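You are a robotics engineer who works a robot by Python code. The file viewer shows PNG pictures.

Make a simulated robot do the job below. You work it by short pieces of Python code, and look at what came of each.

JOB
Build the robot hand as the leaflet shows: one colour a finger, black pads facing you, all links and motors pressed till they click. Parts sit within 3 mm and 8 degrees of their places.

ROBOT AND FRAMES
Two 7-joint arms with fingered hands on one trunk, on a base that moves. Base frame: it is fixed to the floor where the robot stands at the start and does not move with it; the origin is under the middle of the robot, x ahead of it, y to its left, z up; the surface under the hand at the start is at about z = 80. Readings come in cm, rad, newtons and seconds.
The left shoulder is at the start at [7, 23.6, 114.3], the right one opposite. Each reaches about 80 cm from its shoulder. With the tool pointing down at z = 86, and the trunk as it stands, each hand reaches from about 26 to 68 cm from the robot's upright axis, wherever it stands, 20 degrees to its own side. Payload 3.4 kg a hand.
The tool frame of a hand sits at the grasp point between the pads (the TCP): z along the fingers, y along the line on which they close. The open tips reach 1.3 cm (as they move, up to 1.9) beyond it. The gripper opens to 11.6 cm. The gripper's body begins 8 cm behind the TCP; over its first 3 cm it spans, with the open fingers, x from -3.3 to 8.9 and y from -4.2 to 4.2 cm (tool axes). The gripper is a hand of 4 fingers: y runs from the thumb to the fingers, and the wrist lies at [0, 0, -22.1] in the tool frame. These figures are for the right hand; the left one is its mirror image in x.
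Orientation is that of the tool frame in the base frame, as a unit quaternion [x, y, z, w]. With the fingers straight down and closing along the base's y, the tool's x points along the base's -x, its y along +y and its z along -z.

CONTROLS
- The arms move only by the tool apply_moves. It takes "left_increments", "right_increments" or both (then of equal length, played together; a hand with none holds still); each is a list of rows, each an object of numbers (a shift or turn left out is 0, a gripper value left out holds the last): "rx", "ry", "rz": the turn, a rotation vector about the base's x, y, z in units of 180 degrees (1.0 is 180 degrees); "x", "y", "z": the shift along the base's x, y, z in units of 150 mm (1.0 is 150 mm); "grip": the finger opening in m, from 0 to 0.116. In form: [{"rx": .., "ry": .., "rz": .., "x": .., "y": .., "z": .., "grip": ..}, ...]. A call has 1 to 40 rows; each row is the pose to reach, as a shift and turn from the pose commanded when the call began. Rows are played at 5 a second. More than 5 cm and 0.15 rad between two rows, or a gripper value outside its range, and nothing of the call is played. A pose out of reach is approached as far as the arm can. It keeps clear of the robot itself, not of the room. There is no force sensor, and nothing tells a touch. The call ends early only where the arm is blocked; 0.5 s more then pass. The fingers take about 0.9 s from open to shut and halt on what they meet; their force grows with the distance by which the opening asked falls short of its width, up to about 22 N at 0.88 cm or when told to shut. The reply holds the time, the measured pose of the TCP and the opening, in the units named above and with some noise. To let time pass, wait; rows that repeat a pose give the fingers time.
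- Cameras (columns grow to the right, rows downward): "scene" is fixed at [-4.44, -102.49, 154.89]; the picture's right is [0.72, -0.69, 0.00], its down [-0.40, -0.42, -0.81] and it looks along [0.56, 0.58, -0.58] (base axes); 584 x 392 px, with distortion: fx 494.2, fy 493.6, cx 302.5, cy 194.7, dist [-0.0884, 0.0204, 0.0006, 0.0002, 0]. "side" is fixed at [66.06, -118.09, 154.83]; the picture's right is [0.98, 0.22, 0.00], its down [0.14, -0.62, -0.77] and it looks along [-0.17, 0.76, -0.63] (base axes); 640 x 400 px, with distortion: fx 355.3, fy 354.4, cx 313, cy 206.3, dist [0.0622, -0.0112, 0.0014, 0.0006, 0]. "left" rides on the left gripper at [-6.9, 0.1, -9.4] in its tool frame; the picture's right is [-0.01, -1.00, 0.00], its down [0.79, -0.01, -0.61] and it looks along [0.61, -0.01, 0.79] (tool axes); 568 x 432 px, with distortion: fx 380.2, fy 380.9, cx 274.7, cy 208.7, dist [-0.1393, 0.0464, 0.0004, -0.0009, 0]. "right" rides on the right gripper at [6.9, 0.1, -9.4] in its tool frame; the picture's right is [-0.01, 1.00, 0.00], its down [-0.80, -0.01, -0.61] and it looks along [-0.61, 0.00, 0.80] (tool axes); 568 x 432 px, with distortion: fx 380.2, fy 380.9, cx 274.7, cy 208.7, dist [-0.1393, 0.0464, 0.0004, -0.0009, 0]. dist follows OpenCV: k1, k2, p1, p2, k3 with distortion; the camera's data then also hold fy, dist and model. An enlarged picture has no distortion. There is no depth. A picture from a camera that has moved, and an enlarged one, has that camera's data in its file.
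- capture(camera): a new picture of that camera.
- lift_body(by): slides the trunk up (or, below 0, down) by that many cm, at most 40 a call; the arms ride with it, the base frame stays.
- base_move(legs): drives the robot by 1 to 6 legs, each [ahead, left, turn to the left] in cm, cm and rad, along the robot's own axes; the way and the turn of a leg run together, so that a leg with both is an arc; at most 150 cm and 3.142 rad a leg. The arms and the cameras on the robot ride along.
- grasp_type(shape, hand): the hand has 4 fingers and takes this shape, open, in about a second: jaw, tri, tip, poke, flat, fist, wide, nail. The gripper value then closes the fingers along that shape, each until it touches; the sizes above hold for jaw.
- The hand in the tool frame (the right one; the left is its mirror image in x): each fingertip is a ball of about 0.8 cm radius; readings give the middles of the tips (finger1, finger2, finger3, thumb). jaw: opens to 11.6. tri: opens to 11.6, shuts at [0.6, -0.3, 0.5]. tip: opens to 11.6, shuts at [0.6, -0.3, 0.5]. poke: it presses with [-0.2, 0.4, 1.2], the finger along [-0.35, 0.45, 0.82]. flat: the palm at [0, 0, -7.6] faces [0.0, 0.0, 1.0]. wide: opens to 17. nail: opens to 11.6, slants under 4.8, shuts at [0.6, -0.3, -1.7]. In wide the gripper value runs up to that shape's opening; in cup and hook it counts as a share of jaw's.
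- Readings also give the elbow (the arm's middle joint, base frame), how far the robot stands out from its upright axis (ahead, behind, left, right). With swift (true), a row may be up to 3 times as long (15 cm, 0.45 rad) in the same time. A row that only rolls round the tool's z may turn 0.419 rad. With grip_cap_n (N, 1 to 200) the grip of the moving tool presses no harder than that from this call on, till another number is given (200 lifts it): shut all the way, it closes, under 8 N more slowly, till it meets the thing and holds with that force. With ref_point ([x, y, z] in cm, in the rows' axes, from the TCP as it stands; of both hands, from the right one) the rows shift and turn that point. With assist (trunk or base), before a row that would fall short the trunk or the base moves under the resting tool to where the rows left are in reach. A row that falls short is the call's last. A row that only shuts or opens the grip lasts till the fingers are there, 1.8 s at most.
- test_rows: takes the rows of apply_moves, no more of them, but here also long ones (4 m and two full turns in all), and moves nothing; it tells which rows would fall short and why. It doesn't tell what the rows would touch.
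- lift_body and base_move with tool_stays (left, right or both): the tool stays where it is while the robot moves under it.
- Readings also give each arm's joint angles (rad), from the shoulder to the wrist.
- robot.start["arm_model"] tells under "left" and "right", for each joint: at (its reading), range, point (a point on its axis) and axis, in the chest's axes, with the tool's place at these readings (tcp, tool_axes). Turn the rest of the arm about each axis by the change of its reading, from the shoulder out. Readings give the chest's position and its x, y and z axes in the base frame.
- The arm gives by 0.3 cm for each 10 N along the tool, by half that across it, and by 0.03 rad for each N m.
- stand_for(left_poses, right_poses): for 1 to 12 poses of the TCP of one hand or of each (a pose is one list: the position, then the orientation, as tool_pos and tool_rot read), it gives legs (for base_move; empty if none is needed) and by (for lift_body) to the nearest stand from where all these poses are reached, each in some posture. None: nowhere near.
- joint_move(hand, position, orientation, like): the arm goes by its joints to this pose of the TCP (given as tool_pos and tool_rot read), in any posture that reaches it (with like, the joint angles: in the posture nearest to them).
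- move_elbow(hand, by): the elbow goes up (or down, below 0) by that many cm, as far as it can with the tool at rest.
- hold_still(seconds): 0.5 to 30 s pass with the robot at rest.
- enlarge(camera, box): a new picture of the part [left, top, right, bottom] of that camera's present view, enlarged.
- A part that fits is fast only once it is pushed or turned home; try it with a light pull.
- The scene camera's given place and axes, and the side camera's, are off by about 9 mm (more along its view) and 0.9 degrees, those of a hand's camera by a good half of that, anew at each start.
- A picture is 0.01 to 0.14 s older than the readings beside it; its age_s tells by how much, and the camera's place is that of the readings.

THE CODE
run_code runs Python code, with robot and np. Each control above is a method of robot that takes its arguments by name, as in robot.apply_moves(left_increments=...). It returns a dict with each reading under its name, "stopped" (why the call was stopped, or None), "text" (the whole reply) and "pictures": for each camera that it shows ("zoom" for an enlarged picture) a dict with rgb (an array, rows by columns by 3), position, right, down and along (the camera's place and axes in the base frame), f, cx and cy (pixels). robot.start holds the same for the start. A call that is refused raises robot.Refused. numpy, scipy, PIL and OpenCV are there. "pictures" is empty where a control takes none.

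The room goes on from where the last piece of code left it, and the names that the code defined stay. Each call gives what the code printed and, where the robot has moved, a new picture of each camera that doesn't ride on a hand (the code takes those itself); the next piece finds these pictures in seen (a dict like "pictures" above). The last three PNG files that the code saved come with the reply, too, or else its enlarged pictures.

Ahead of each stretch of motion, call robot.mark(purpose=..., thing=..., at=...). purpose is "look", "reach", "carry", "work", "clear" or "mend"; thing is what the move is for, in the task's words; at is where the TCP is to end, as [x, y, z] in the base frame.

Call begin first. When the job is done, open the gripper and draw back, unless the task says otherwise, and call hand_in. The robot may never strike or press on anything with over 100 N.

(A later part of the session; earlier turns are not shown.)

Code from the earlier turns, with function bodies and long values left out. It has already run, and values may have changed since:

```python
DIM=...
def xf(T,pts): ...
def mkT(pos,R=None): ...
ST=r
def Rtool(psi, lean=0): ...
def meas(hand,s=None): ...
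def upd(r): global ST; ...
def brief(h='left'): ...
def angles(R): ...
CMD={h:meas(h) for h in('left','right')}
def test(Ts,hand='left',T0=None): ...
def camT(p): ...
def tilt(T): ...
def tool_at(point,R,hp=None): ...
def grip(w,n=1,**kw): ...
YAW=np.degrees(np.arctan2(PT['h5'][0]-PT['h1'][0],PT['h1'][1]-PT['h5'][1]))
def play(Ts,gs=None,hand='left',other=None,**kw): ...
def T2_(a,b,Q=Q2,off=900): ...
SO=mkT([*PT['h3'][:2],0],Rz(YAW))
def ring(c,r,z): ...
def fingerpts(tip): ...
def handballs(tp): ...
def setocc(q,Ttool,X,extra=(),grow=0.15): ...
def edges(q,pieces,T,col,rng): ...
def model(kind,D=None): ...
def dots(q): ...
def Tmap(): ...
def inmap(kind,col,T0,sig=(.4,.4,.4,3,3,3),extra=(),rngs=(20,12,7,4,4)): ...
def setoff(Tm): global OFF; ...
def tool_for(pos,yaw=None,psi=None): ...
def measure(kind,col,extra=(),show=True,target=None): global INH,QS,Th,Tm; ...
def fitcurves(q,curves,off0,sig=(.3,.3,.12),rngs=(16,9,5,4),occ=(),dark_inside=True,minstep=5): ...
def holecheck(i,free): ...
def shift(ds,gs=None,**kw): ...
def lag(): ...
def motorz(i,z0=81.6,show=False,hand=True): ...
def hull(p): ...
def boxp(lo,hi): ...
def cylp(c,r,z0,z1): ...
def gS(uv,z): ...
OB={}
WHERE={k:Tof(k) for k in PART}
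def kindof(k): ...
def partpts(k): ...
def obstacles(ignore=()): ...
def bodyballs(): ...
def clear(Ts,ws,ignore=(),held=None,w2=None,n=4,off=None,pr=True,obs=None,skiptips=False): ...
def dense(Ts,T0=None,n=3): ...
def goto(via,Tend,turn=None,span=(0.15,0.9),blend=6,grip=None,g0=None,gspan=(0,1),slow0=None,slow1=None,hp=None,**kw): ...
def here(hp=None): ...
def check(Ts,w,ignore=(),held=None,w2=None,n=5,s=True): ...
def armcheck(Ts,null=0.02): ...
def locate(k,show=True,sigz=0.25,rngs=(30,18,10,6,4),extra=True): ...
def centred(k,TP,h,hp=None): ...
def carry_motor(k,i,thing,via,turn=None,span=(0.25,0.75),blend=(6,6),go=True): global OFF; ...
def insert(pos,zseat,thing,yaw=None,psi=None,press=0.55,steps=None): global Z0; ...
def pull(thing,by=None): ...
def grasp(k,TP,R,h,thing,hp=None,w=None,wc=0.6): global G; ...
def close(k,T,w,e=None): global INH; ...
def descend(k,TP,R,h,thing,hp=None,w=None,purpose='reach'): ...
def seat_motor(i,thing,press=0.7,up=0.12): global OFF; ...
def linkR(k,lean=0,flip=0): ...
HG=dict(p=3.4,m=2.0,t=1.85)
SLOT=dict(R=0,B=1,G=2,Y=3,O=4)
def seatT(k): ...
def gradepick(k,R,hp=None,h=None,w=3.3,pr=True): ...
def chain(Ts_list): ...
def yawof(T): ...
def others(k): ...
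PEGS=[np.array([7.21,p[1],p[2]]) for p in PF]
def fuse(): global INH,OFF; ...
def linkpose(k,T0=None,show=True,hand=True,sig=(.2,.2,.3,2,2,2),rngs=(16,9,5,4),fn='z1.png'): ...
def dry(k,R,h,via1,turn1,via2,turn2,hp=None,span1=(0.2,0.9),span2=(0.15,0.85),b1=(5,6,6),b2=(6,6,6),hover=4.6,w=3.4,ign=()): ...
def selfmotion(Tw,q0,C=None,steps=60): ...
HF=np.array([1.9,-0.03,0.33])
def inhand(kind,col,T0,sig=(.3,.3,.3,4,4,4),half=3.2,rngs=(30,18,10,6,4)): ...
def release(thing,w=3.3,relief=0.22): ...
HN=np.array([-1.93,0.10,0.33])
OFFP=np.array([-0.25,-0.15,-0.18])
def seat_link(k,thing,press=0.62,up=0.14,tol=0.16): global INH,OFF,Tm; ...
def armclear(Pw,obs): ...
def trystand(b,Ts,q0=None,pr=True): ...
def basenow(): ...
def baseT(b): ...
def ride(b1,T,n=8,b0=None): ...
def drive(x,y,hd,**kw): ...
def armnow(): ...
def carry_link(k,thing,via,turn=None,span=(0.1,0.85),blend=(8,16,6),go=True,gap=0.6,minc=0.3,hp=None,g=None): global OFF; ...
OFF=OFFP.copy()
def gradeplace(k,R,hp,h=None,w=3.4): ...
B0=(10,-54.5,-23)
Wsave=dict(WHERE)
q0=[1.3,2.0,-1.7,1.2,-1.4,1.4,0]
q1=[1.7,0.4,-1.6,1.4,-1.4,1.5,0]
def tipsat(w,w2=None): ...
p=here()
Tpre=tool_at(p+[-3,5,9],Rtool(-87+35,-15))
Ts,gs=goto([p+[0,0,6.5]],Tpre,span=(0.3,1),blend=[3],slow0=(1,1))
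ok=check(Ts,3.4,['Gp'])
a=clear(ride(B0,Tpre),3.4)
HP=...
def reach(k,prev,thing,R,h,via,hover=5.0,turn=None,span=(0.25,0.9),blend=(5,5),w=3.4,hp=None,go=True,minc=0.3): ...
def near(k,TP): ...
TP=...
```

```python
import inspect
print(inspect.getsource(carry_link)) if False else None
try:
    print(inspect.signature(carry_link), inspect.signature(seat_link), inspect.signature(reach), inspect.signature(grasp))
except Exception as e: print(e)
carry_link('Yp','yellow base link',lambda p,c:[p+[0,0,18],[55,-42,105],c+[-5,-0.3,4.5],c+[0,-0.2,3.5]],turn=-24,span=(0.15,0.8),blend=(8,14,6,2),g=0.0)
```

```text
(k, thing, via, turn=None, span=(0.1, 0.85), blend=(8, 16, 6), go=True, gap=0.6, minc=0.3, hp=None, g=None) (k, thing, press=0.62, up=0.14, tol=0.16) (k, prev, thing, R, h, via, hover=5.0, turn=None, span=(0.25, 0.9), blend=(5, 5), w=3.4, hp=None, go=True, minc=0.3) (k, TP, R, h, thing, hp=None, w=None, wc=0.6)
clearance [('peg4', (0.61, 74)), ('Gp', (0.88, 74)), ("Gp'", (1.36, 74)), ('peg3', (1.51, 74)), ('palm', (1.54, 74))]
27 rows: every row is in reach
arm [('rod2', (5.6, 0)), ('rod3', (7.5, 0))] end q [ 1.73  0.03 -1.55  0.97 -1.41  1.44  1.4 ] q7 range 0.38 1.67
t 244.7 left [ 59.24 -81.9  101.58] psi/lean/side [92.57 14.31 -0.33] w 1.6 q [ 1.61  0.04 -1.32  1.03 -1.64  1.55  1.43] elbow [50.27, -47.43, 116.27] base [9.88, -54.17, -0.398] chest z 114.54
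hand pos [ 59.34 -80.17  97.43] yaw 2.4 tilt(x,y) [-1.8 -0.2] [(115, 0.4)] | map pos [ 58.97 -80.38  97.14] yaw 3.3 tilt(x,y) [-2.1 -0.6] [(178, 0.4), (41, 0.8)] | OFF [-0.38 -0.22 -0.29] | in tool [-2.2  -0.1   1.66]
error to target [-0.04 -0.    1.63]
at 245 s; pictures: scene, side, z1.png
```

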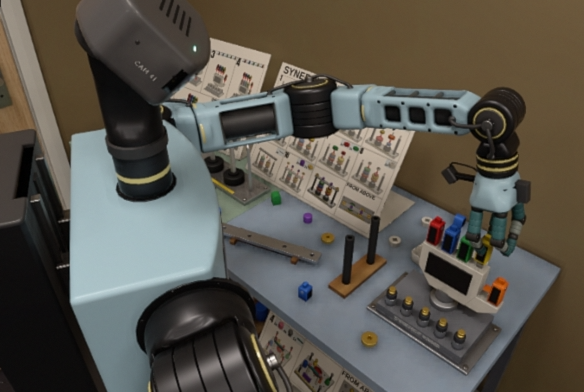

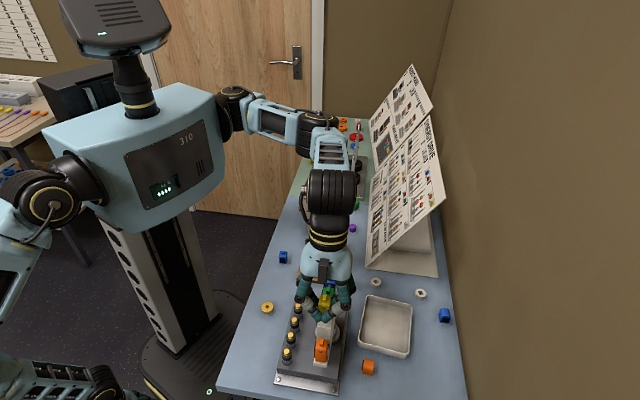

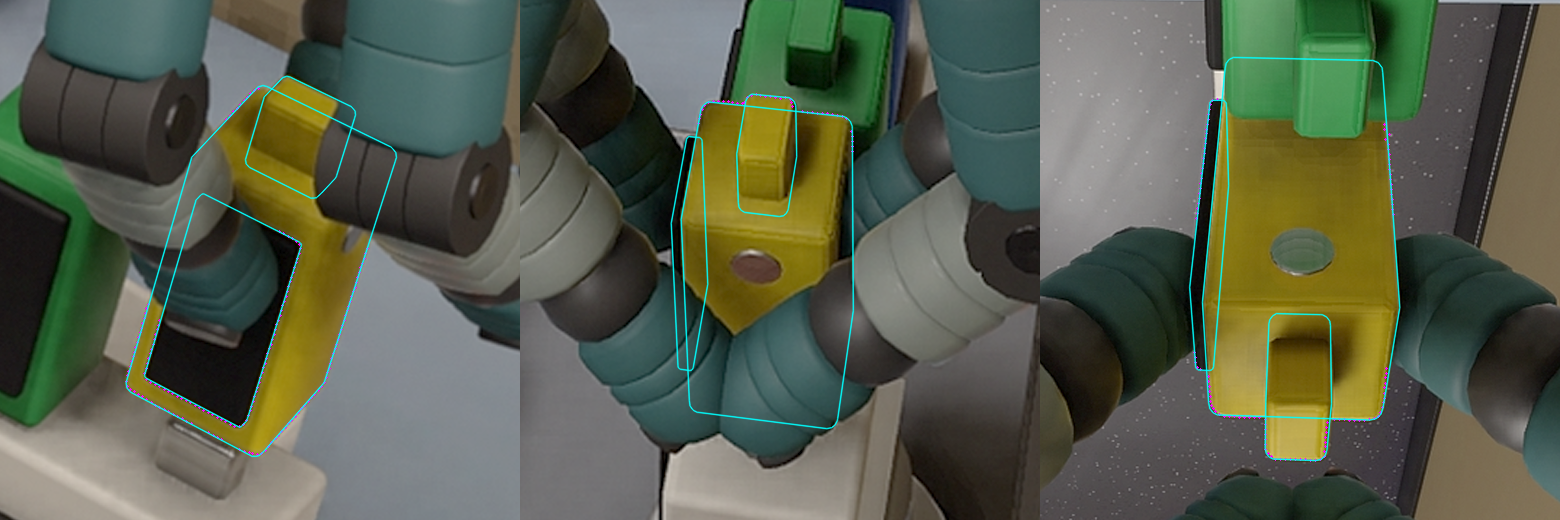

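```python
ok=seat_link('Yp','yellow base link',up=0.08); print(ok)
```

```text
pressed: lag [-0.09  0.07  0.38] w 1.61
Yp from its seat: pos [-0.07 -0.    0.05] yaw 0.4 tilt(x,y) [ 0.2 -0. ] [(176, 0.2), (44, 0.6)]
pulled: lag [ 0.03  0.14 -0.29] hand rose 0.03
Yp from its seat: pos [-0.07 -0.    0.05] yaw 0.4 tilt(x,y) [ 0.3 -0.1] [(178, 0.3), (43, 0.7)]
True
at 247 s; pictures: scene, side, z1.png
```

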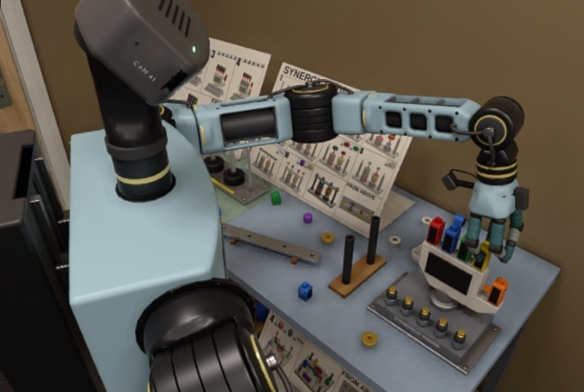

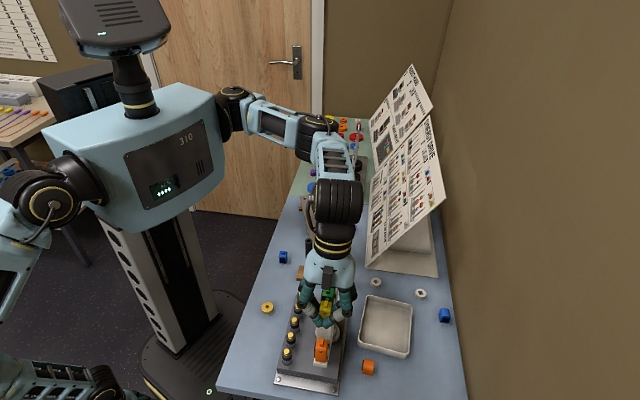

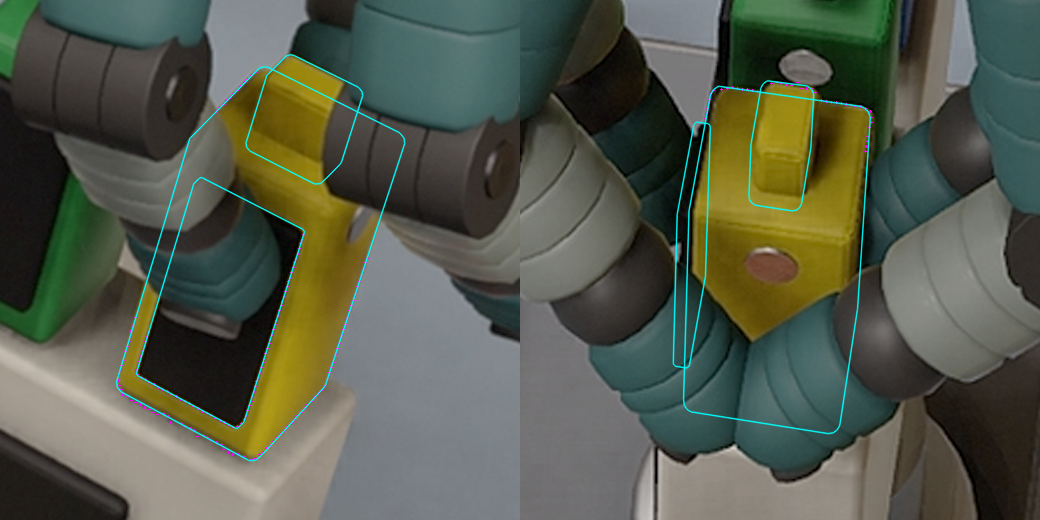

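```python
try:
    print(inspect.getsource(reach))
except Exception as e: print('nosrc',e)
for k,v in WHERE.items(): print(k,np.round(v[:3,3],2),round(yawof(v),1))
print(HG,DIM)
print({k:np.round(v,2) if not isinstance(v,(tuple,list,dict)) else v for k,v in OB.items()} if isinstance(OB,dict) else OB)
```

```text
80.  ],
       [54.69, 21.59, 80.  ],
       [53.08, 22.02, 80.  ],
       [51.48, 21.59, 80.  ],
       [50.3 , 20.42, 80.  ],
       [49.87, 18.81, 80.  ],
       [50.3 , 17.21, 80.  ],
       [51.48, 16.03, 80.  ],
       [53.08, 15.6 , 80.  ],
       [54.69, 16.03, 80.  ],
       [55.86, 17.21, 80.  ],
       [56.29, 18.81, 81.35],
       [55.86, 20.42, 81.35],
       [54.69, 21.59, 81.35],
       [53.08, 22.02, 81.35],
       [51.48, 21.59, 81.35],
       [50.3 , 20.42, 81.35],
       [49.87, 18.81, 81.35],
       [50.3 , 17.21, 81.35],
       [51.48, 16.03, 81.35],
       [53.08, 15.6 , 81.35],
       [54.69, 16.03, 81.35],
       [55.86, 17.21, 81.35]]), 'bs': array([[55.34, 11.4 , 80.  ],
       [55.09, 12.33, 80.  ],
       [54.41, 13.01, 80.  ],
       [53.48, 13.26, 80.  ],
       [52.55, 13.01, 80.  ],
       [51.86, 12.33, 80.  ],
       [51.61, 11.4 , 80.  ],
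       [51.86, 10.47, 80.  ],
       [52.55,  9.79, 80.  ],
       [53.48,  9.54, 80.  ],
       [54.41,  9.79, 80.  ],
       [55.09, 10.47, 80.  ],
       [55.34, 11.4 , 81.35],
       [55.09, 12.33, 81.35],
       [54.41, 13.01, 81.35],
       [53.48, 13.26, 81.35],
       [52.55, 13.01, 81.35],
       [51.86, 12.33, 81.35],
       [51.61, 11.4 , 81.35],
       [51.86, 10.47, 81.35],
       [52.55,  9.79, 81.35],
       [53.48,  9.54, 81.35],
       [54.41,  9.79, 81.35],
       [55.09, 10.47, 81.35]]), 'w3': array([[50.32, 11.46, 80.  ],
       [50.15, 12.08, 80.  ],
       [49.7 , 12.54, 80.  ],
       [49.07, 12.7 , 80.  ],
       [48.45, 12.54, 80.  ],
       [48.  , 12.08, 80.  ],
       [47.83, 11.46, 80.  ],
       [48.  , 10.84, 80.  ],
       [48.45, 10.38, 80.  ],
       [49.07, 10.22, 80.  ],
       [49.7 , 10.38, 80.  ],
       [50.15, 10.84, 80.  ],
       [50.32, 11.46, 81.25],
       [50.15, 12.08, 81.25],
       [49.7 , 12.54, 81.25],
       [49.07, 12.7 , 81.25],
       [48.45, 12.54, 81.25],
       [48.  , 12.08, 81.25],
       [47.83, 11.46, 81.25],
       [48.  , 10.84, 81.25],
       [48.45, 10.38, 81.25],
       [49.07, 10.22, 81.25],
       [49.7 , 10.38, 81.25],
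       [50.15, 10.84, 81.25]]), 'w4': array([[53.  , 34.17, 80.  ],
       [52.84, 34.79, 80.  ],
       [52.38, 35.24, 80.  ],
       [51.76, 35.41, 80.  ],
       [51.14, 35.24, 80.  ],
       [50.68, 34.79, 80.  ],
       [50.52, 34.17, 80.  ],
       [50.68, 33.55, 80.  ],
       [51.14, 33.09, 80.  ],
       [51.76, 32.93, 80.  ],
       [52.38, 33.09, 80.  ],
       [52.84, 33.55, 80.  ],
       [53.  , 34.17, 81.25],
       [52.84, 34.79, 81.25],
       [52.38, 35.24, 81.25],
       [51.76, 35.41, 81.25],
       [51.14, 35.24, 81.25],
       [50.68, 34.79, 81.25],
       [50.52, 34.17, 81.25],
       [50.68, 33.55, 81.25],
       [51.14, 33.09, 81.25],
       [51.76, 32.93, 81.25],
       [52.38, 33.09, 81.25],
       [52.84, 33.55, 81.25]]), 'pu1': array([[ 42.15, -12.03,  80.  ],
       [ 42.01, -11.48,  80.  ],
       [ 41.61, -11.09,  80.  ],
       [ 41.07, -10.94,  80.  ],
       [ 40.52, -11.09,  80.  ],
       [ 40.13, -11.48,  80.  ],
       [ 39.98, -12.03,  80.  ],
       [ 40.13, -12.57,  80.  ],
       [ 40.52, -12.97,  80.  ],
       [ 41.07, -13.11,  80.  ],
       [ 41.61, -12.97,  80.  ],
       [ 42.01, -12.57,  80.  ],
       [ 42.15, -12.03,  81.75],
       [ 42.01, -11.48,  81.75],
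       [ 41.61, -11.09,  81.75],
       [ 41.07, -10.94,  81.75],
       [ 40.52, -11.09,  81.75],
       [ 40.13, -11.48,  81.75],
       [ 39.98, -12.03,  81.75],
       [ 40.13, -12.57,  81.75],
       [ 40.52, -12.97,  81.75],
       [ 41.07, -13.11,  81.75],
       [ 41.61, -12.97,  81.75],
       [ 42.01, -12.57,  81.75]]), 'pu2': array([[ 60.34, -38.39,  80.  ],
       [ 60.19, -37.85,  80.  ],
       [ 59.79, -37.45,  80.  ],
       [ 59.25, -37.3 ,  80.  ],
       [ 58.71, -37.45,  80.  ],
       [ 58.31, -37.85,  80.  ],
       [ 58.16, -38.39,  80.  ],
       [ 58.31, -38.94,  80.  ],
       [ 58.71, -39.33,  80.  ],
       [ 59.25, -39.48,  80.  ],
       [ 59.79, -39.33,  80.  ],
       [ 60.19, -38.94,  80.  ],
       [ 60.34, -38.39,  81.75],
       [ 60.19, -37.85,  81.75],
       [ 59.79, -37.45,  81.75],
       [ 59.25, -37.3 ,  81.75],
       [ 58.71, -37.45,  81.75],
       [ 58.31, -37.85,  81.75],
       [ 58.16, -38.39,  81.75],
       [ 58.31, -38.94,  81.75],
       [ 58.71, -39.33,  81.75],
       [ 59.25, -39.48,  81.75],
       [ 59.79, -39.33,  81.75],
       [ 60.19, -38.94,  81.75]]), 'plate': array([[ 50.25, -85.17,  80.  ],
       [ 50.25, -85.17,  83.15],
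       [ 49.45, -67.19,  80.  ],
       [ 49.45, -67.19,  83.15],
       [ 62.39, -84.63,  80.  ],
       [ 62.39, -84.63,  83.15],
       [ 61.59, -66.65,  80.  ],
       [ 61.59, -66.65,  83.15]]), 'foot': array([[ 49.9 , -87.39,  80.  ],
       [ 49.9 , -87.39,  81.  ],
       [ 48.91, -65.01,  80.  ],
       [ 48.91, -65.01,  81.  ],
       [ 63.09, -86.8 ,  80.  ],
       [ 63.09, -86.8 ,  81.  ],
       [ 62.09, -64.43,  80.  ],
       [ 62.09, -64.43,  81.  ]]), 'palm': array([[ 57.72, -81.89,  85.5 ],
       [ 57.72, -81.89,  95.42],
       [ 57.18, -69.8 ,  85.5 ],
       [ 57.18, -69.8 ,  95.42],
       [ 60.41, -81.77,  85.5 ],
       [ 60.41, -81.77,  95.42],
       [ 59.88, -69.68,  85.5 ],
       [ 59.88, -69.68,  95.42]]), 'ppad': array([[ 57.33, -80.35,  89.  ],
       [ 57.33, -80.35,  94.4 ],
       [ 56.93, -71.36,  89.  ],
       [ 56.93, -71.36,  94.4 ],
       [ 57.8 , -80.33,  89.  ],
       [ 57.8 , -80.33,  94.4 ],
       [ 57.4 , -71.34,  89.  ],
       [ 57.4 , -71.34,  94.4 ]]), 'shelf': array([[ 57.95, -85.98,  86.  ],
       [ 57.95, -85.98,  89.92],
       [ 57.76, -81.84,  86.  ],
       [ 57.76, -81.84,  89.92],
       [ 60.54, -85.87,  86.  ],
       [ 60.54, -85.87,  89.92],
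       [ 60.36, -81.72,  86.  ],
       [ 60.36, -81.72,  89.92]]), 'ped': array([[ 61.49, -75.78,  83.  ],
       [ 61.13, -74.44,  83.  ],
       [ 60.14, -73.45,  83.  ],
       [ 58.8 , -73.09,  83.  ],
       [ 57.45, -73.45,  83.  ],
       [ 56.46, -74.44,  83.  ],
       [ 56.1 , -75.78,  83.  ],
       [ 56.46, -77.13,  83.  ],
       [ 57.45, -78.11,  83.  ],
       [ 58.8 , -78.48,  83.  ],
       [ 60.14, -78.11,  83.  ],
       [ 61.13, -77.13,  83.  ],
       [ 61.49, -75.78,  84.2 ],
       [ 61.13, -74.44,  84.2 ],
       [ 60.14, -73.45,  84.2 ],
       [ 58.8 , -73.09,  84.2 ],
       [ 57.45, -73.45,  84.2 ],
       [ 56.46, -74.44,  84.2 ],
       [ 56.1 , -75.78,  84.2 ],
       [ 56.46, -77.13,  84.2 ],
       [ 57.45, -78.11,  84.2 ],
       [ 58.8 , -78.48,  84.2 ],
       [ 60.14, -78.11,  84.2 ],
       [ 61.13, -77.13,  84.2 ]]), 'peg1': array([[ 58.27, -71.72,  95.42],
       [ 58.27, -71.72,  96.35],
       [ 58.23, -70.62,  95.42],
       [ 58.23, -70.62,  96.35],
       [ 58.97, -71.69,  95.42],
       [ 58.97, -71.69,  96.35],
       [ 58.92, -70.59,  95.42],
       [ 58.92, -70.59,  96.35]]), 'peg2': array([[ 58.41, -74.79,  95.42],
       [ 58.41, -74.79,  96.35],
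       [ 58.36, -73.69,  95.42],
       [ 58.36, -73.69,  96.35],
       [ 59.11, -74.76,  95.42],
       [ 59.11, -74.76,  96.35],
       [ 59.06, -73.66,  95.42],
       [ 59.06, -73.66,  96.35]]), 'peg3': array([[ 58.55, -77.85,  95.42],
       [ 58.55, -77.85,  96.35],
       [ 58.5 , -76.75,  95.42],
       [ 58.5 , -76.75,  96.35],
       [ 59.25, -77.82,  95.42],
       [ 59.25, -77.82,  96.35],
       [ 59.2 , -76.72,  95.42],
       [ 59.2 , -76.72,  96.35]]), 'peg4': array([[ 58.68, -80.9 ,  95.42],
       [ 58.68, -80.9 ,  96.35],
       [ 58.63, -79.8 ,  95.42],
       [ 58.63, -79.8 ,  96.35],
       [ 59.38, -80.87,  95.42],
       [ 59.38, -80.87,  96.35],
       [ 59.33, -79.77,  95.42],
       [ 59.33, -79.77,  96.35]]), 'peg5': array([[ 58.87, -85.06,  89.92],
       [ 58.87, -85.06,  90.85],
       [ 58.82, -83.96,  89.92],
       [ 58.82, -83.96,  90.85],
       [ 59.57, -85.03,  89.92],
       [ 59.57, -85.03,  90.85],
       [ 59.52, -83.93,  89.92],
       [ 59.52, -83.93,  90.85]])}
at 247 s; pictures: none, as the robot has not moved
```

```python
for k,v in WHERE.items(): print(k,np.round(v[:3,3],2),round(yawof(v),1))
print(HG,DIM); print(list(OB.keys()))
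```

```text
Rp [ 58.61 -71.18  95.51] 2.3
Gp [ 58.88 -77.3   95.51] 2.4
Bp [ 58.76 -74.23  95.51] 2.8
Bm [ 42.55 -54.86  80.  ] 97.2
Yp [ 58.94 -80.38  95.56] 3.0
Rm [44.5  -4.99 80.  ] 10.8
Ym [38.94 -3.61 80.  ] -140.1
Om [41.08  2.   80.  ] 7.4
Op [ 59.2  -84.57  90.01] 2.5
Gm [42.37 14.27 80.  ] -104.0
Bt [ 84.48 -63.7   80.  ] 95.7
Ot [ 68.31 -79.86  80.  ] -2.4
Gt [ 58.72 -27.61  80.  ] -117.4
Yt [49.11  6.37 80.  ] 91.1
Rt [53.23 27.46 80.  ] 97.9
M2 [ 51.92 -83.3   81.63] 0.0
M3 [ 51.77 -79.71  81.63] 0.0
M4 [ 51.6  -76.1   81.63] 0.0
M5 [ 51.44 -72.51  81.63] 0.0
M1 [ 51.28 -68.91  81.63] 0.0
{'p': 3.4, 'm': 2.2, 't': 1.85} {'w': np.float64(2.0643972791461556), 'd': np.float64(2.096230844078354), 'hp': np.float64(4.56113177981899), 'hm': np.float64(2.954787699677763), 'ht': np.float64(2.810764813095521), 'pw': np.float64(1.0838778715187387), 'pd': np.float64(0.6825140233220135), 'ph': np.float64(0.9317633313705278), 'po': 0.0, 'padw': np.float64(1.4651410565551712), 'padt': np.float64(0.17798581309884196), 'pad0': np.float64(0.6158500993424099), 'pad1': np.float64(0.5040970703525816), 'r': 0.15, 'tpad0': np.float64(0.6029533683153908), 'tpad1': np.float64(2.2813611654505506), 'tr': np.float64(0.7384959976499388), 'mr': np.float64(0.9885754549341006), 'mh': np.float64(4.2951426811339815), 'mb': np.float64(3.1832872773684153), 'gr': np.float64(0.5859263888946556), 'gh': np.float64(5.264205047028446), 'z0': 80.0, 'sr': np.float64(0.9908808303720068)}
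['table', 'wall', 'door', 'leaf1', 'leaf2', 'rod1', 'rod2', 'rod3', 'rod4', 'hub2', 'hub3', 'dplate', 'tube1', 'tube2', 'wood', 'bar', 'tray', 'bb', 'yb', 'ob', 'gb', 'os', 'ys', 'gs', 'rs', 'w1', 'w2', 'n1', 'n2', 'rb', 'bs', 'w3', 'w4', 'pu1', 'pu2', 'plate', 'foot', 'palm', 'ppad', 'shelf', 'ped', 'peg1', 'peg2', 'peg3', 'peg4', 'peg5']
at 247 s; pictures: none, as the robot has not moved
```

```python
HP=HN.copy(); OFF=OFFP.copy()
print(gradepick('Rm',linkR('Rm',8),HP,2.2,3.4)[1]); print(gradeplace('Rm',Rtool(92.5,8),HP,2.2)[1])
print(here())
reach('Rm',('Yp','yellow base link'),'red middle link',linkR('Rm',8),2.2,lambda p,c:[p+[0,0,5.5],[54,-42,104.5],c+[0.5,-3,14],c+[0,0,4]],turn=None,span=(0.25,0.9),blend=(4,14,8,3),go=False)
```

```text
[('Ym', (0.69, 0)), ("Ym'", (0.71, 0)), ('Ym', (0.79, 0))]
[("Rp'", (0.58, 0)), ("Bp'", (0.73, 0)), ('Bp', (1.3, 0)), ('Rp', (1.32, 0))]
[ 59.23 -80.09  99.24]
clearance [('Gp', (1.0, 5)), ("Gp'", (1.31, 6)), ('peg3', (2.06, 0)), ('peg4', (2.06, 0)), ("Bp'", (2.15, 10))]
clearance [('Yp', (0.34, 0))]
25 rows: every row is in reach
arm [('rod1', (9.0, 24)), ('rod2', (9.0, 24))] end q [ 1.32  2.44 -1.67  1.94 -1.33  1.25  0.02] q7 range 0.02 1.53
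at 247 s; pictures: scene, side
```

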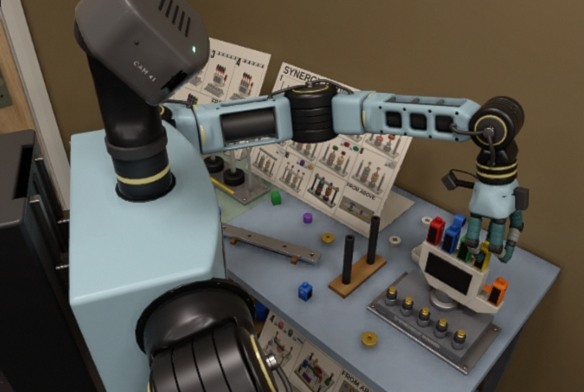

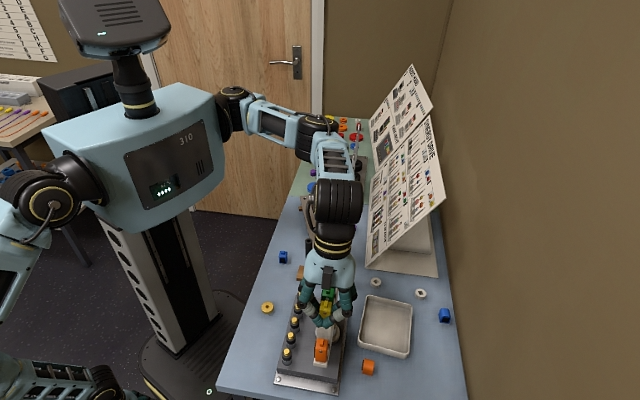

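```python
TP=reach('Rm',('Yp','yellow base link'),'red middle link',linkR('Rm',8),2.2,lambda p,c:[p+[0,0,5.5],[54,-42,104.5],c+[0.5,-3,14],c+[0,0,4]],turn=None,span=(0.25,0.9),blend=(4,14,8,3))
T,d=linkpose('Yp',hand=False,fn='z2.png'); WHERE['Yp']=T.copy()
T,d=linkpose('Gp',hand=False,show=False)
```

```text
clearance [('Gp', (1.0, 5)), ("Gp'", (1.31, 6)), ('peg3', (2.06, 0)), ('peg4', (2.06, 0)), ("Bp'", (2.15, 10))]
clearance [('Yp', (0.34, 0))]
25 rows: every row is in reach
arm [('rod1', (9.0, 24)), ('rod2', (9.0, 24))] end q [ 1.32  2.44 -1.67  1.94 -1.33  1.25  0.02] q7 range 0.02 1.53
t 254.0 left [45.18 -6.76 87.73] psi/lean/side [100.8    8.04   0.19] w 3.41 q [ 1.6   2.47 -1.73  1.95 -1.5   1.44  0.06] elbow [15.3, -10.27, 113.26] base [9.88, -54.17, -0.398] chest z 114.55
Rm pos [44.64 -4.75 80.17] yaw 10.8 tilt(x,y) [-0. -0.] [(162, 0.3)] OFF here [-0.14 -0.24 -0.17]
Yp from its seat: pos [ 0.    0.02 -0.02] yaw 0.2 tilt(x,y) [-0. -0.] [(340, 0.4), (183, 0.6)]
Gp from its seat: pos [-0.07 -0.01  0.03] yaw 0.3 tilt(x,y) [0.4 0. ] [(292, 0.5), (113, 1.3)]
at 254 s; pictures: scene, side, z1.png, z2.png
```

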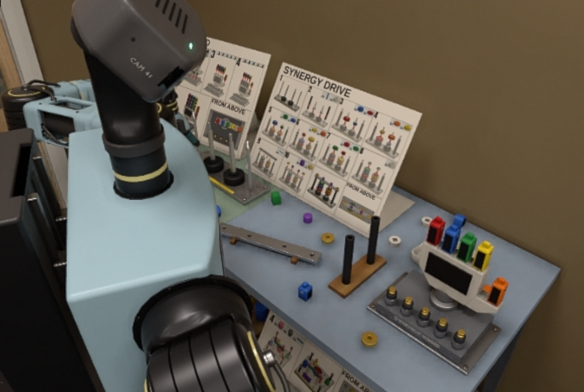

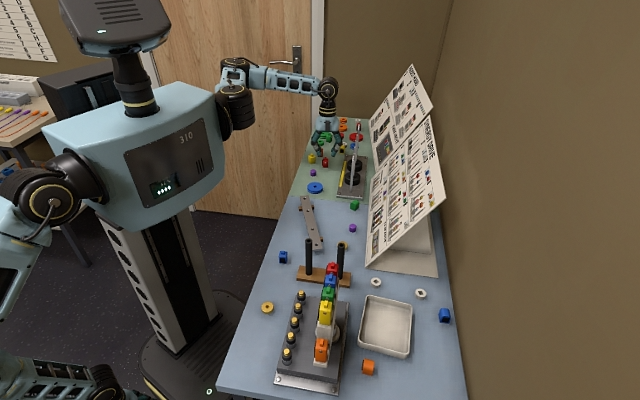

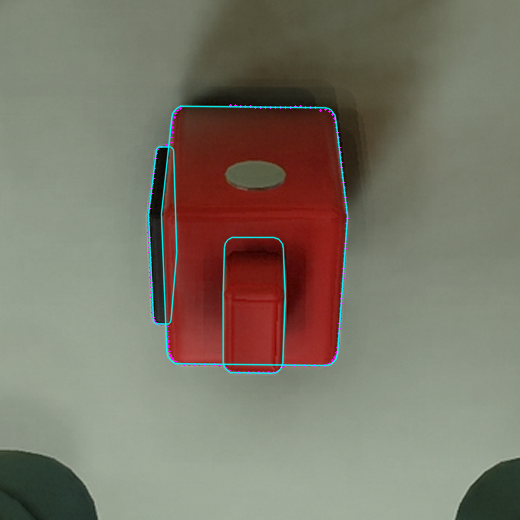

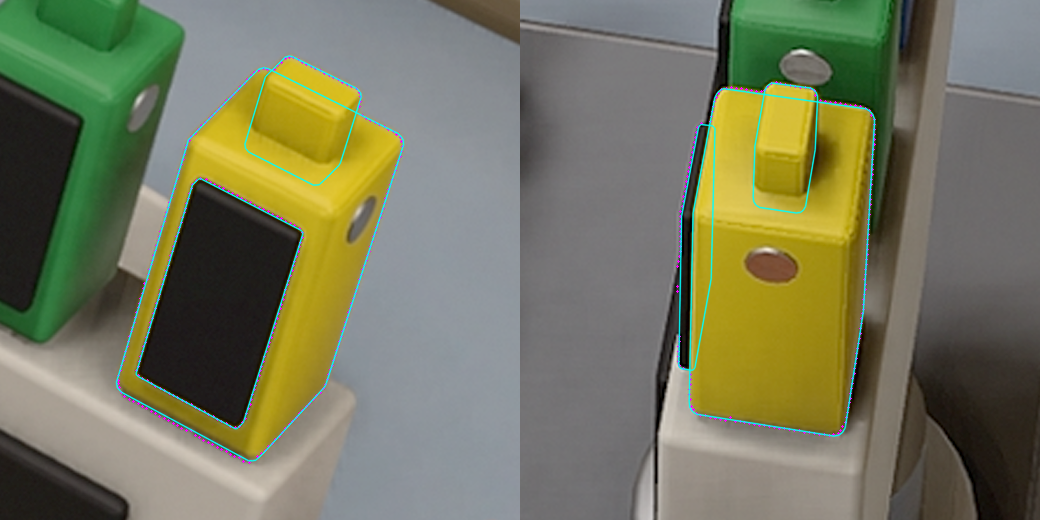

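```python
print(near('Rm',TP))
if near('Rm',TP): grasp('Rm',TP,Rtool(yawof(TP)+90,8),2.2,'red middle link',wc=0.3)
print(ST['left_width'],ST['left fingertips'] if 'left fingertips' in ST else [k for k in ST])
carry_link('Rm','red middle link',lambda p,c:[p+[0,0,17],[54,-42,106],c+[-4,1.5,3.5],c+[0,0.2,2.5]],span=(0.15,0.8),blend=(8,14,6,2),go=False)
```

```text
True
clearance [('Ym', (0.69, 11)), ("Ym'", (0.71, 11)), ('pu1', (1.16, 11)), ('table', (1.33, 11))]
off centre (tool) [ 0.1  -0.06  0.12] [(139, 0.6)] pos [44.68 -4.71 80.07] yaw 11.1 tilt(x,y) [-0.  0.]
held pos [44.73 -4.73 80.08] yaw 11.3 tilt(x,y) [-0.3  0.6] [(124, 0.6)] w 1.62 [[-1.92, 2.01, 0.5], [1.86, 1.22, 0.52], [1.95, -1.18, 0.53], [-1.9, -1.94, 0.5]]
1.62 ['stopped', 'text', 'time_s', 'left_tool_pos', 'left_tool_rot', 'left_width', 'left_shape', 'left_fingertips', 'left_joint angles', 'left_elbow', 'right_tool_pos', 'right_tool_rot', 'right_width', 'right_shape', 'right_fingertips', 'right_joint angles', 'right_elbow', "left joints allow a turn about the tool's z of", 'trunk travel left (down, up)', 'robot x, y, heading', 'stands out', 'chest position', 'chest axes', 'pictures']
clearance [("Rp'", (0.51, 68)), ('Rp', (1.44, 68)), ('Bp', (1.44, 68)), ("Bp'", (1.49, 68)), ("Ym'", (1.82, 0))]
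25 rows: every row is in reach
arm [('rod2', (6.0, 0)), ('rod1', (6.4, 0))] end q [ 1.85  0.3  -1.59  1.3  -1.31  1.57  1.46] q7 range 0.03 1.63
at 256 s; pictures: scene, side, z1.png, z2.png
```

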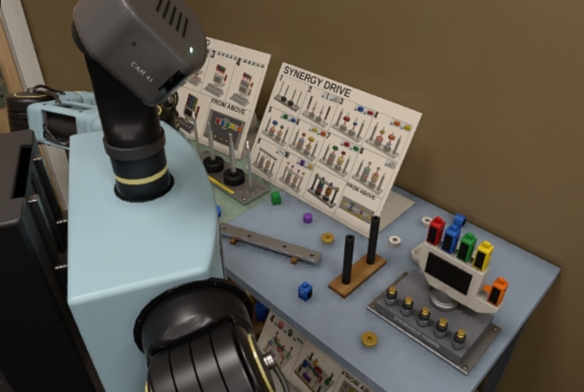

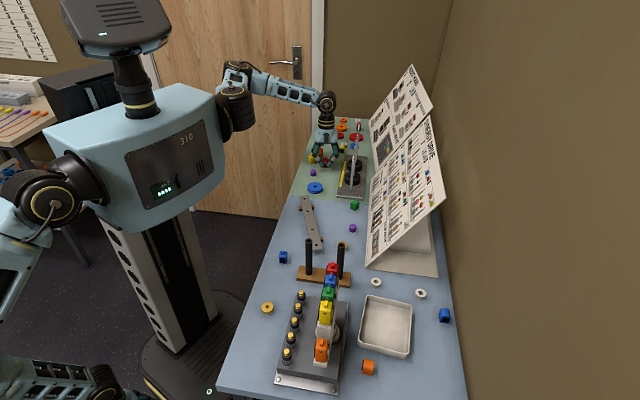

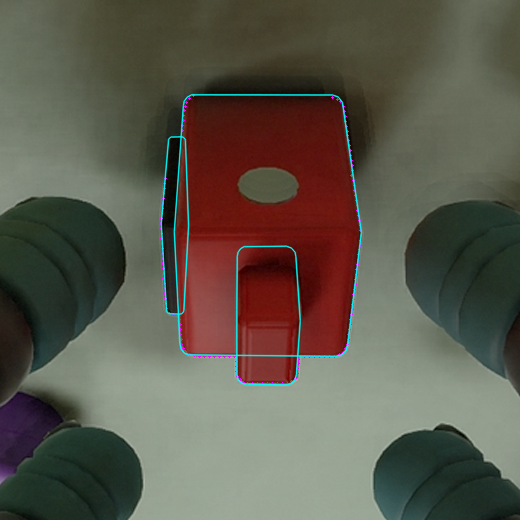

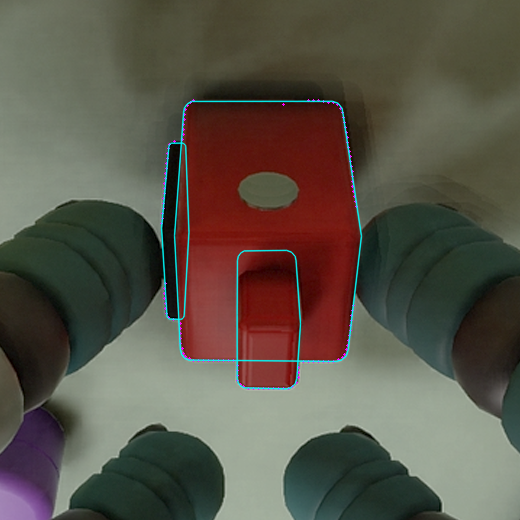

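```python
carry_link('Rm','red middle link',lambda p,c:[p+[0,0,17],[54,-42,106],c+[-4,1.5,3.5],c+[0,0.2,2.5]],span=(0.15,0.8),blend=(8,14,6,2),g=0.0)
print(ST['left_fingertips'])
```

```text
clearance [("Rp'", (0.51, 68)), ('Rp', (1.44, 68)), ('Bp', (1.44, 68)), ("Bp'", (1.49, 68)), ("Ym'", (1.82, 0))]
25 rows: every row is in reach
arm [('rod2', (6.0, 0)), ('rod1', (6.4, 0))] end q [ 1.85  0.3  -1.59  1.3  -1.31  1.57  1.46] q7 range 0.03 1.63
t 262.0 left [ 58.86 -73.08 104.8 ] psi/lean/side [92.36  7.71 -0.08] w 1.48 q [ 1.71  0.29 -1.38  1.32 -1.49  1.69  1.49] elbow [52.18, -41.23, 118.71] base [9.88, -54.17, -0.398] chest z 114.56
hand pos [ 58.94 -71.34 102.  ] yaw 2.8 tilt(x,y) [-1.9  0.2] [(98, 0.4)] | map pos [ 58.71 -71.42 101.85] yaw 2.8 tilt(x,y) [-2.4 -0.8] [(92, 0.4), (42, 0.5)] | OFF [-0.23 -0.1  -0.15] | in tool [-1.83 -0.08  0.56]
error to target [ 0.11 -0.25  1.79]
[[-1.92, 1.7, 0.41], [1.92, 0.54, 0.22], [1.88, -0.46, 0.15], [-1.83, -1.48, 0.37]]
at 262 s; pictures: scene, side, z1.png
```

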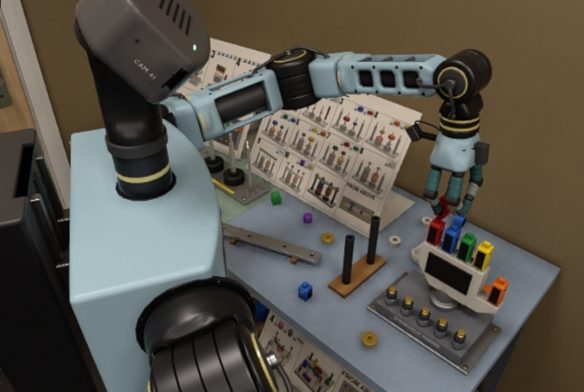

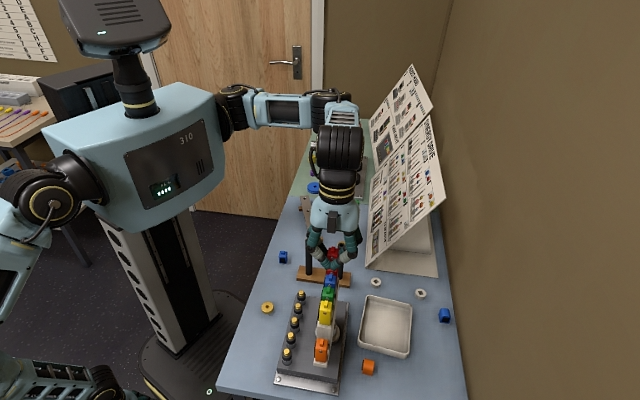

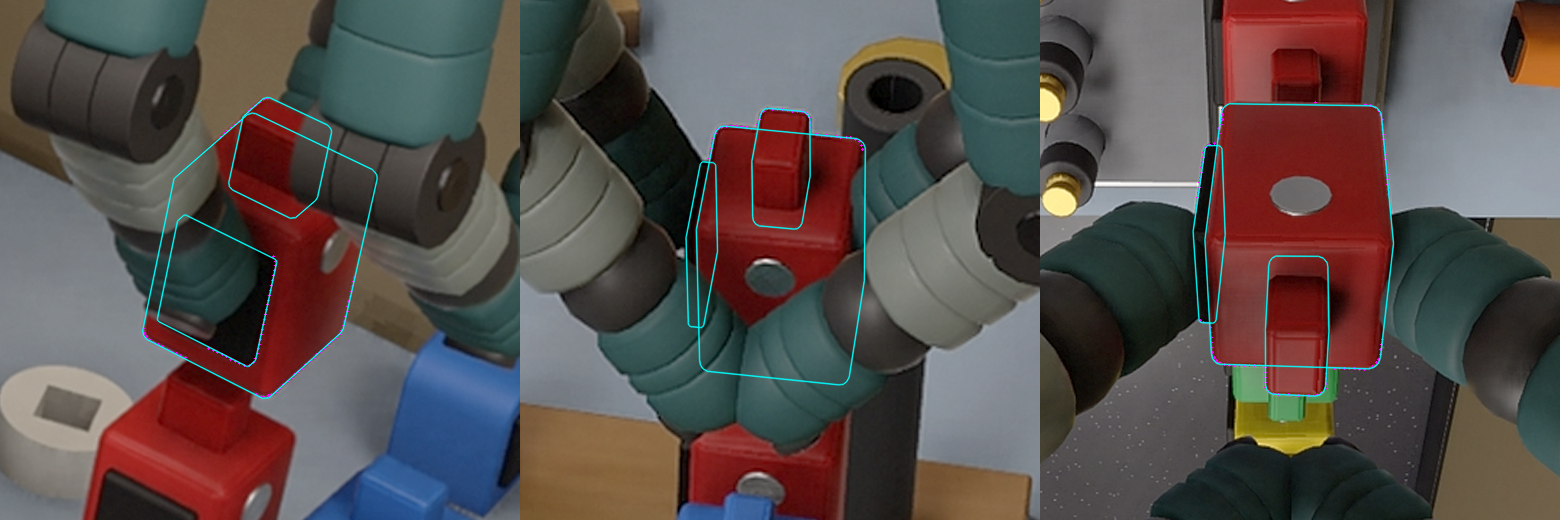

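```python
ok=seat_link('Rm','red middle link',up=0.08); print(ok)
```

```text
Rm from its seat: pos [0.05 0.24 1.42] yaw -0.1 tilt(x,y) [-0.5 -0.2] [(149, 0.5), (56, 0.9)]
Rm from its seat: pos [-0.09  0.02  1.09] yaw 0.3 tilt(x,y) [ 0.2 -0.1] [(118, 0.5), (58, 0.7)]
pressed: lag [0.01 0.08 0.48] w 1.44
Rm from its seat: pos [0.02 0.02 0.04] yaw 0.1 tilt(x,y) [-0.2 -0.1] [(92, 0.4), (59, 0.9)]
pulled: lag [-0.05  0.   -0.06] hand rose 0.16
Rm from its seat: pos [0.04 0.02 0.03] yaw 0.1 tilt(x,y) [-0.3 -0.1] [(95, 0.4), (57, 0.6)]
True
at 266 s; pictures: scene, side, z1.png
```

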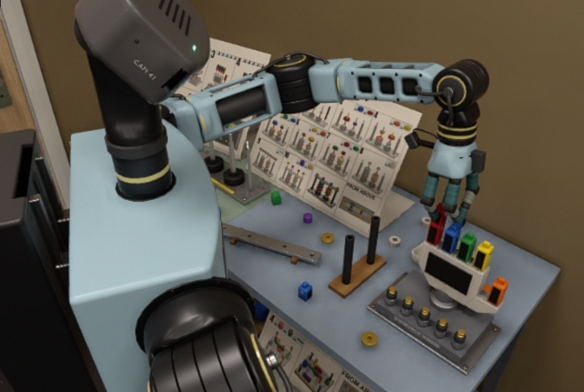

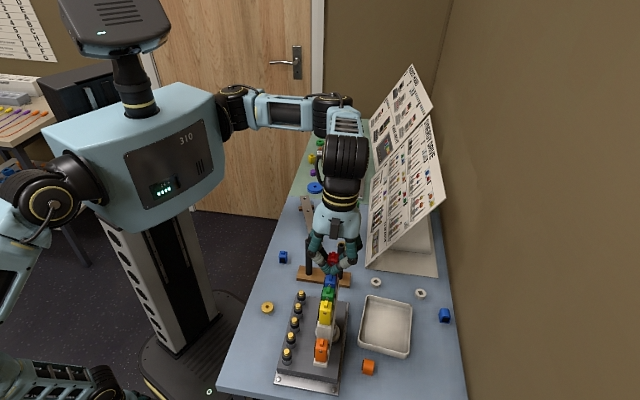

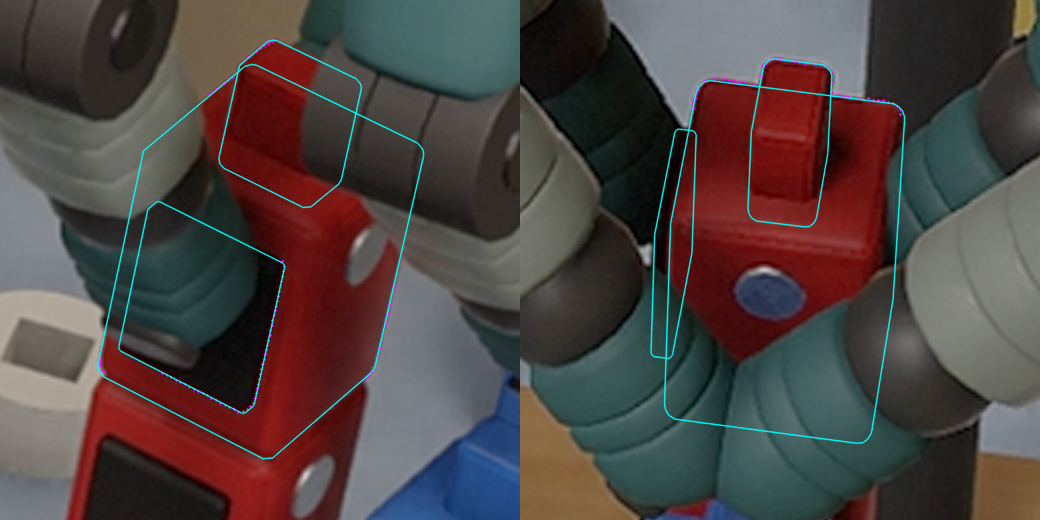

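```python
def avglag(n=8):
    P=[np.array(robot.capture(camera='left')['left_tool_pos']) for i in range(n)]
    return np.mean(P,0)-CMD['left'][:3,3],np.std(P,0)
print(avglag())
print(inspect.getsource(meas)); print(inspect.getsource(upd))
```

```text
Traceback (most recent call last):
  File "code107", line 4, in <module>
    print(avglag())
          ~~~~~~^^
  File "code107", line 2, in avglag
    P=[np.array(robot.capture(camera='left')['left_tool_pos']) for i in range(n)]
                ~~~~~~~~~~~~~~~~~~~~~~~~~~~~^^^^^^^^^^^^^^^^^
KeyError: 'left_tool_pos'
at 266 s; pictures: none, as the robot has not moved
```

```python
P=[robot.capture(camera='left')['pictures']['left'] for i in range(6)]
for p in P: print(np.round(p['position'],3),np.round(p['along'],4))
print(xf(meas('left'),np.array([-6.9,0.1,-9.4])),xf(CMD['left'],np.array([-6.9,0.1,-9.4])))
```

```text
[ 58.95 -64.48 111.54] [ 0.   -0.71 -0.7 ]
[ 58.95 -64.48 111.54] [ 0.   -0.71 -0.7 ]
[ 58.95 -64.48 111.54] [ 0.   -0.71 -0.7 ]
[ 58.95 -64.48 111.54] [ 0.   -0.71 -0.7 ]
[ 58.95 -64.48 111.54] [ 0.   -0.71 -0.7 ]
[ 58.95 -64.48 111.54] [ 0.   -0.71 -0.7 ]
[ 58.79 -64.55 111.44] [ 58.82 -64.52 111.46]
at 266 s; pictures: none, as the robot has not moved
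```

```python
robot.mark(purpose='work',thing='red middle link, light pull',at=(meas('left')[:3,3]+[0,0,0.1]).round(1).tolist())
z=meas('left')[2,3]; shift([[0,0,0.12]]); print(lag(),meas('left')[2,3]-z); T,d=linkpose('Rm')
```

```text
[-0.06  0.01 -0.15] 0.030000000000001137
Rm from its seat: pos [0.04 0.03 0.03] yaw 0.1 tilt(x,y) [-0.3 -0. ] [(92, 0.4), (56, 0.7)]
at 267 s; pictures: scene, side, z1.png
```

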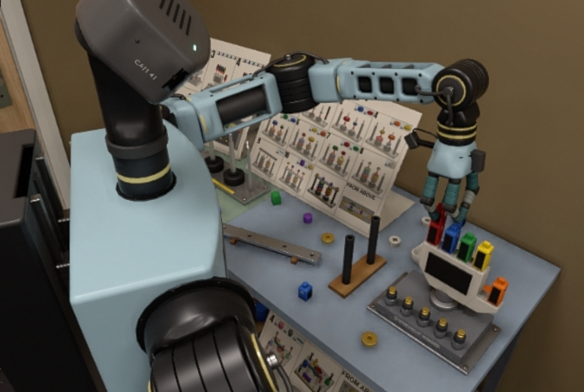

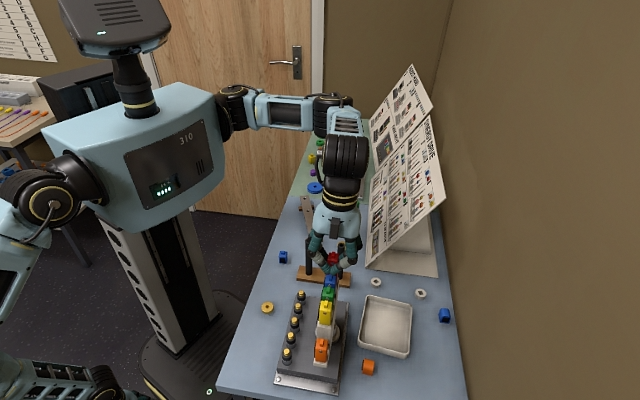

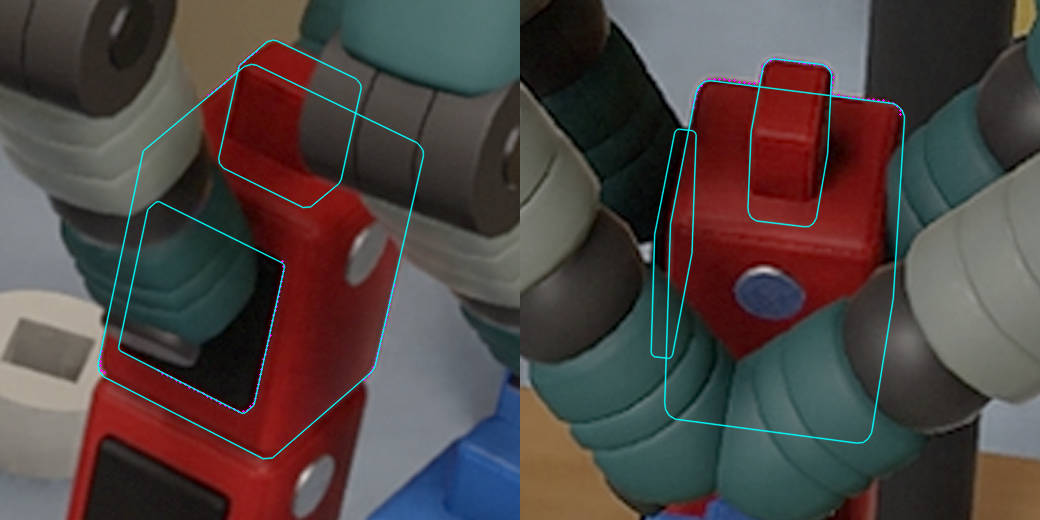

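```python
WHERE['Rm']=T.copy()
GAP=dict(p=0,m=0.03,t=0.06)
def seatT(k):
    p=PEGS[SLOT[k[0]]].copy(); p[2]+=dict(p=0,m=DIM['hp'],t=DIM['hp']+DIM['hm'])[k[1]]+GAP[k[1]]; return SO@mkT(p)
OFF=OFFP.copy(); HP=HF.copy()
for ln in(-8,-12,-18):
    print(ln,gradepick('Bm',linkR('Bm',ln,180),HF,2.2,3.4)[1],gradeplace('Bm',Rtool(-87.5,ln),HF,2.2)[1])
    G=gradepick('Bm',linkR('Bm',ln,180),HF,2.2,3.4)[0]; P=gradeplace('Bm',Rtool(-87.5,ln),HF,2.2)[0]
    trystand([9.88,-54.17,-22.8,0],[mkT(G[:3,3]+[0,0,5],G[:3,:3]),G,mkT(P[:3,3]+[0,0,3],P[:3,:3]),P])
print(np.array(angles(linkR('Bm',-18,180))))
```

```text
-8 [('wood', (0.56, 0)), ('table', (1.33, 0)), ('wood', (0.57, 0))] [("Bp'", (0.56, 0)), ("Gp'", (0.75, 0)), ('Rm', (1.08, 0)), ("Gp'", (1.3, 0))]
[9.88, -54.17, -22.8, 0]
     (np.float64(0.0), 26.0, ('palm', 10.4), [51.0, -26.0, 113.0], [1.5, 0.83, -1.69, 2.41, -1.85, 1.56, 0.55])
     (np.float64(0.0), 27.4, ('tube1', 6.6), [51.0, -27.0, 111.0], [1.42, 0.81, -1.81, 2.36, -2.01, 1.48, 0.56])
     (np.float64(0.0), 52.1, ("Rm'", 14.4), [50.0, -44.0, 121.0], [1.81, 0.15, -1.51, 1.11, -1.38, 1.63, -1.72])
     (np.float64(0.0), 51.5, ("Rm'", 13.7), [51.0, -44.0, 121.0], [1.79, 0.17, -1.58, 1.16, -1.36, 1.55, -1.7])
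-12 [('wood', (0.83, 0)), ('table', (1.33, 0)), ('wood', (0.83, 0))] [("Bp'", (0.56, 0)), ('Rm', (0.88, 0)), ('Rm', (1.07, 0)), ("Gp'", (1.3, 0))]
[9.88, -54.17, -22.8, 0]
     (np.float64(0.0), 25.3, ('rod3', 11.0), [51.0, -27.0, 113.0], [1.54, 0.79, -1.74, 2.44, -1.9, 1.59, 0.62])
     (np.float64(0.0), 26.7, ('tube1', 6.4), [51.0, -28.0, 111.0], [1.46, 0.77, -1.87, 2.39, -2.07, 1.5, 0.64])
     (np.float64(0.0), 50.9, ("Rm'", 15.2), [51.0, -43.0, 121.0], [1.81, 0.22, -1.51, 1.2, -1.36, 1.55, -1.7])
     (np.float64(0.0), 50.3, ("Rm'", 13.7), [51.0, -42.0, 120.0], [1.79, 0.24, -1.57, 1.24, -1.36, 1.48, -1.68])
-18 [('wood', (1.21, 0)), ('table', (1.33, 0)), ('wood', (1.21, 0))] [("Bp'", (0.56, 0)), ('Rm', (0.73, 0)), ('Rm', (1.07, 0)), ("Bp'", (1.31, 0))]
[9.88, -54.17, -22.8, 0]
     (np.float64(0.0), 24.3, ('tube1', 11.0), [52.0, -29.0, 114.0], [1.6, 0.72, -1.82, 2.48, -1.97, 1.62, 0.73])
     (np.float64(0.0), 25.9, ('tube1', 6.9), [52.0, -30.0, 112.0], [1.53, 0.68, -1.96, 2.42, -2.14, 1.54, 0.77])
     (np.float64(0.0), 49.1, ("Rm'", 15.7), [51.0, -40.0, 121.0], [1.83, 0.32, -1.54, 1.32, -1.33, 1.43, -1.67])
     (np.float64(0.0), 48.5, ("Rm'", 13.7), [52.0, -40.0, 120.0], [1.78, 0.33, -1.57, 1.36, -1.36, 1.37, -1.66])
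[  7.21 -18.     0.  ]
at 267 s; pictures: none, as the robot has not moved
```

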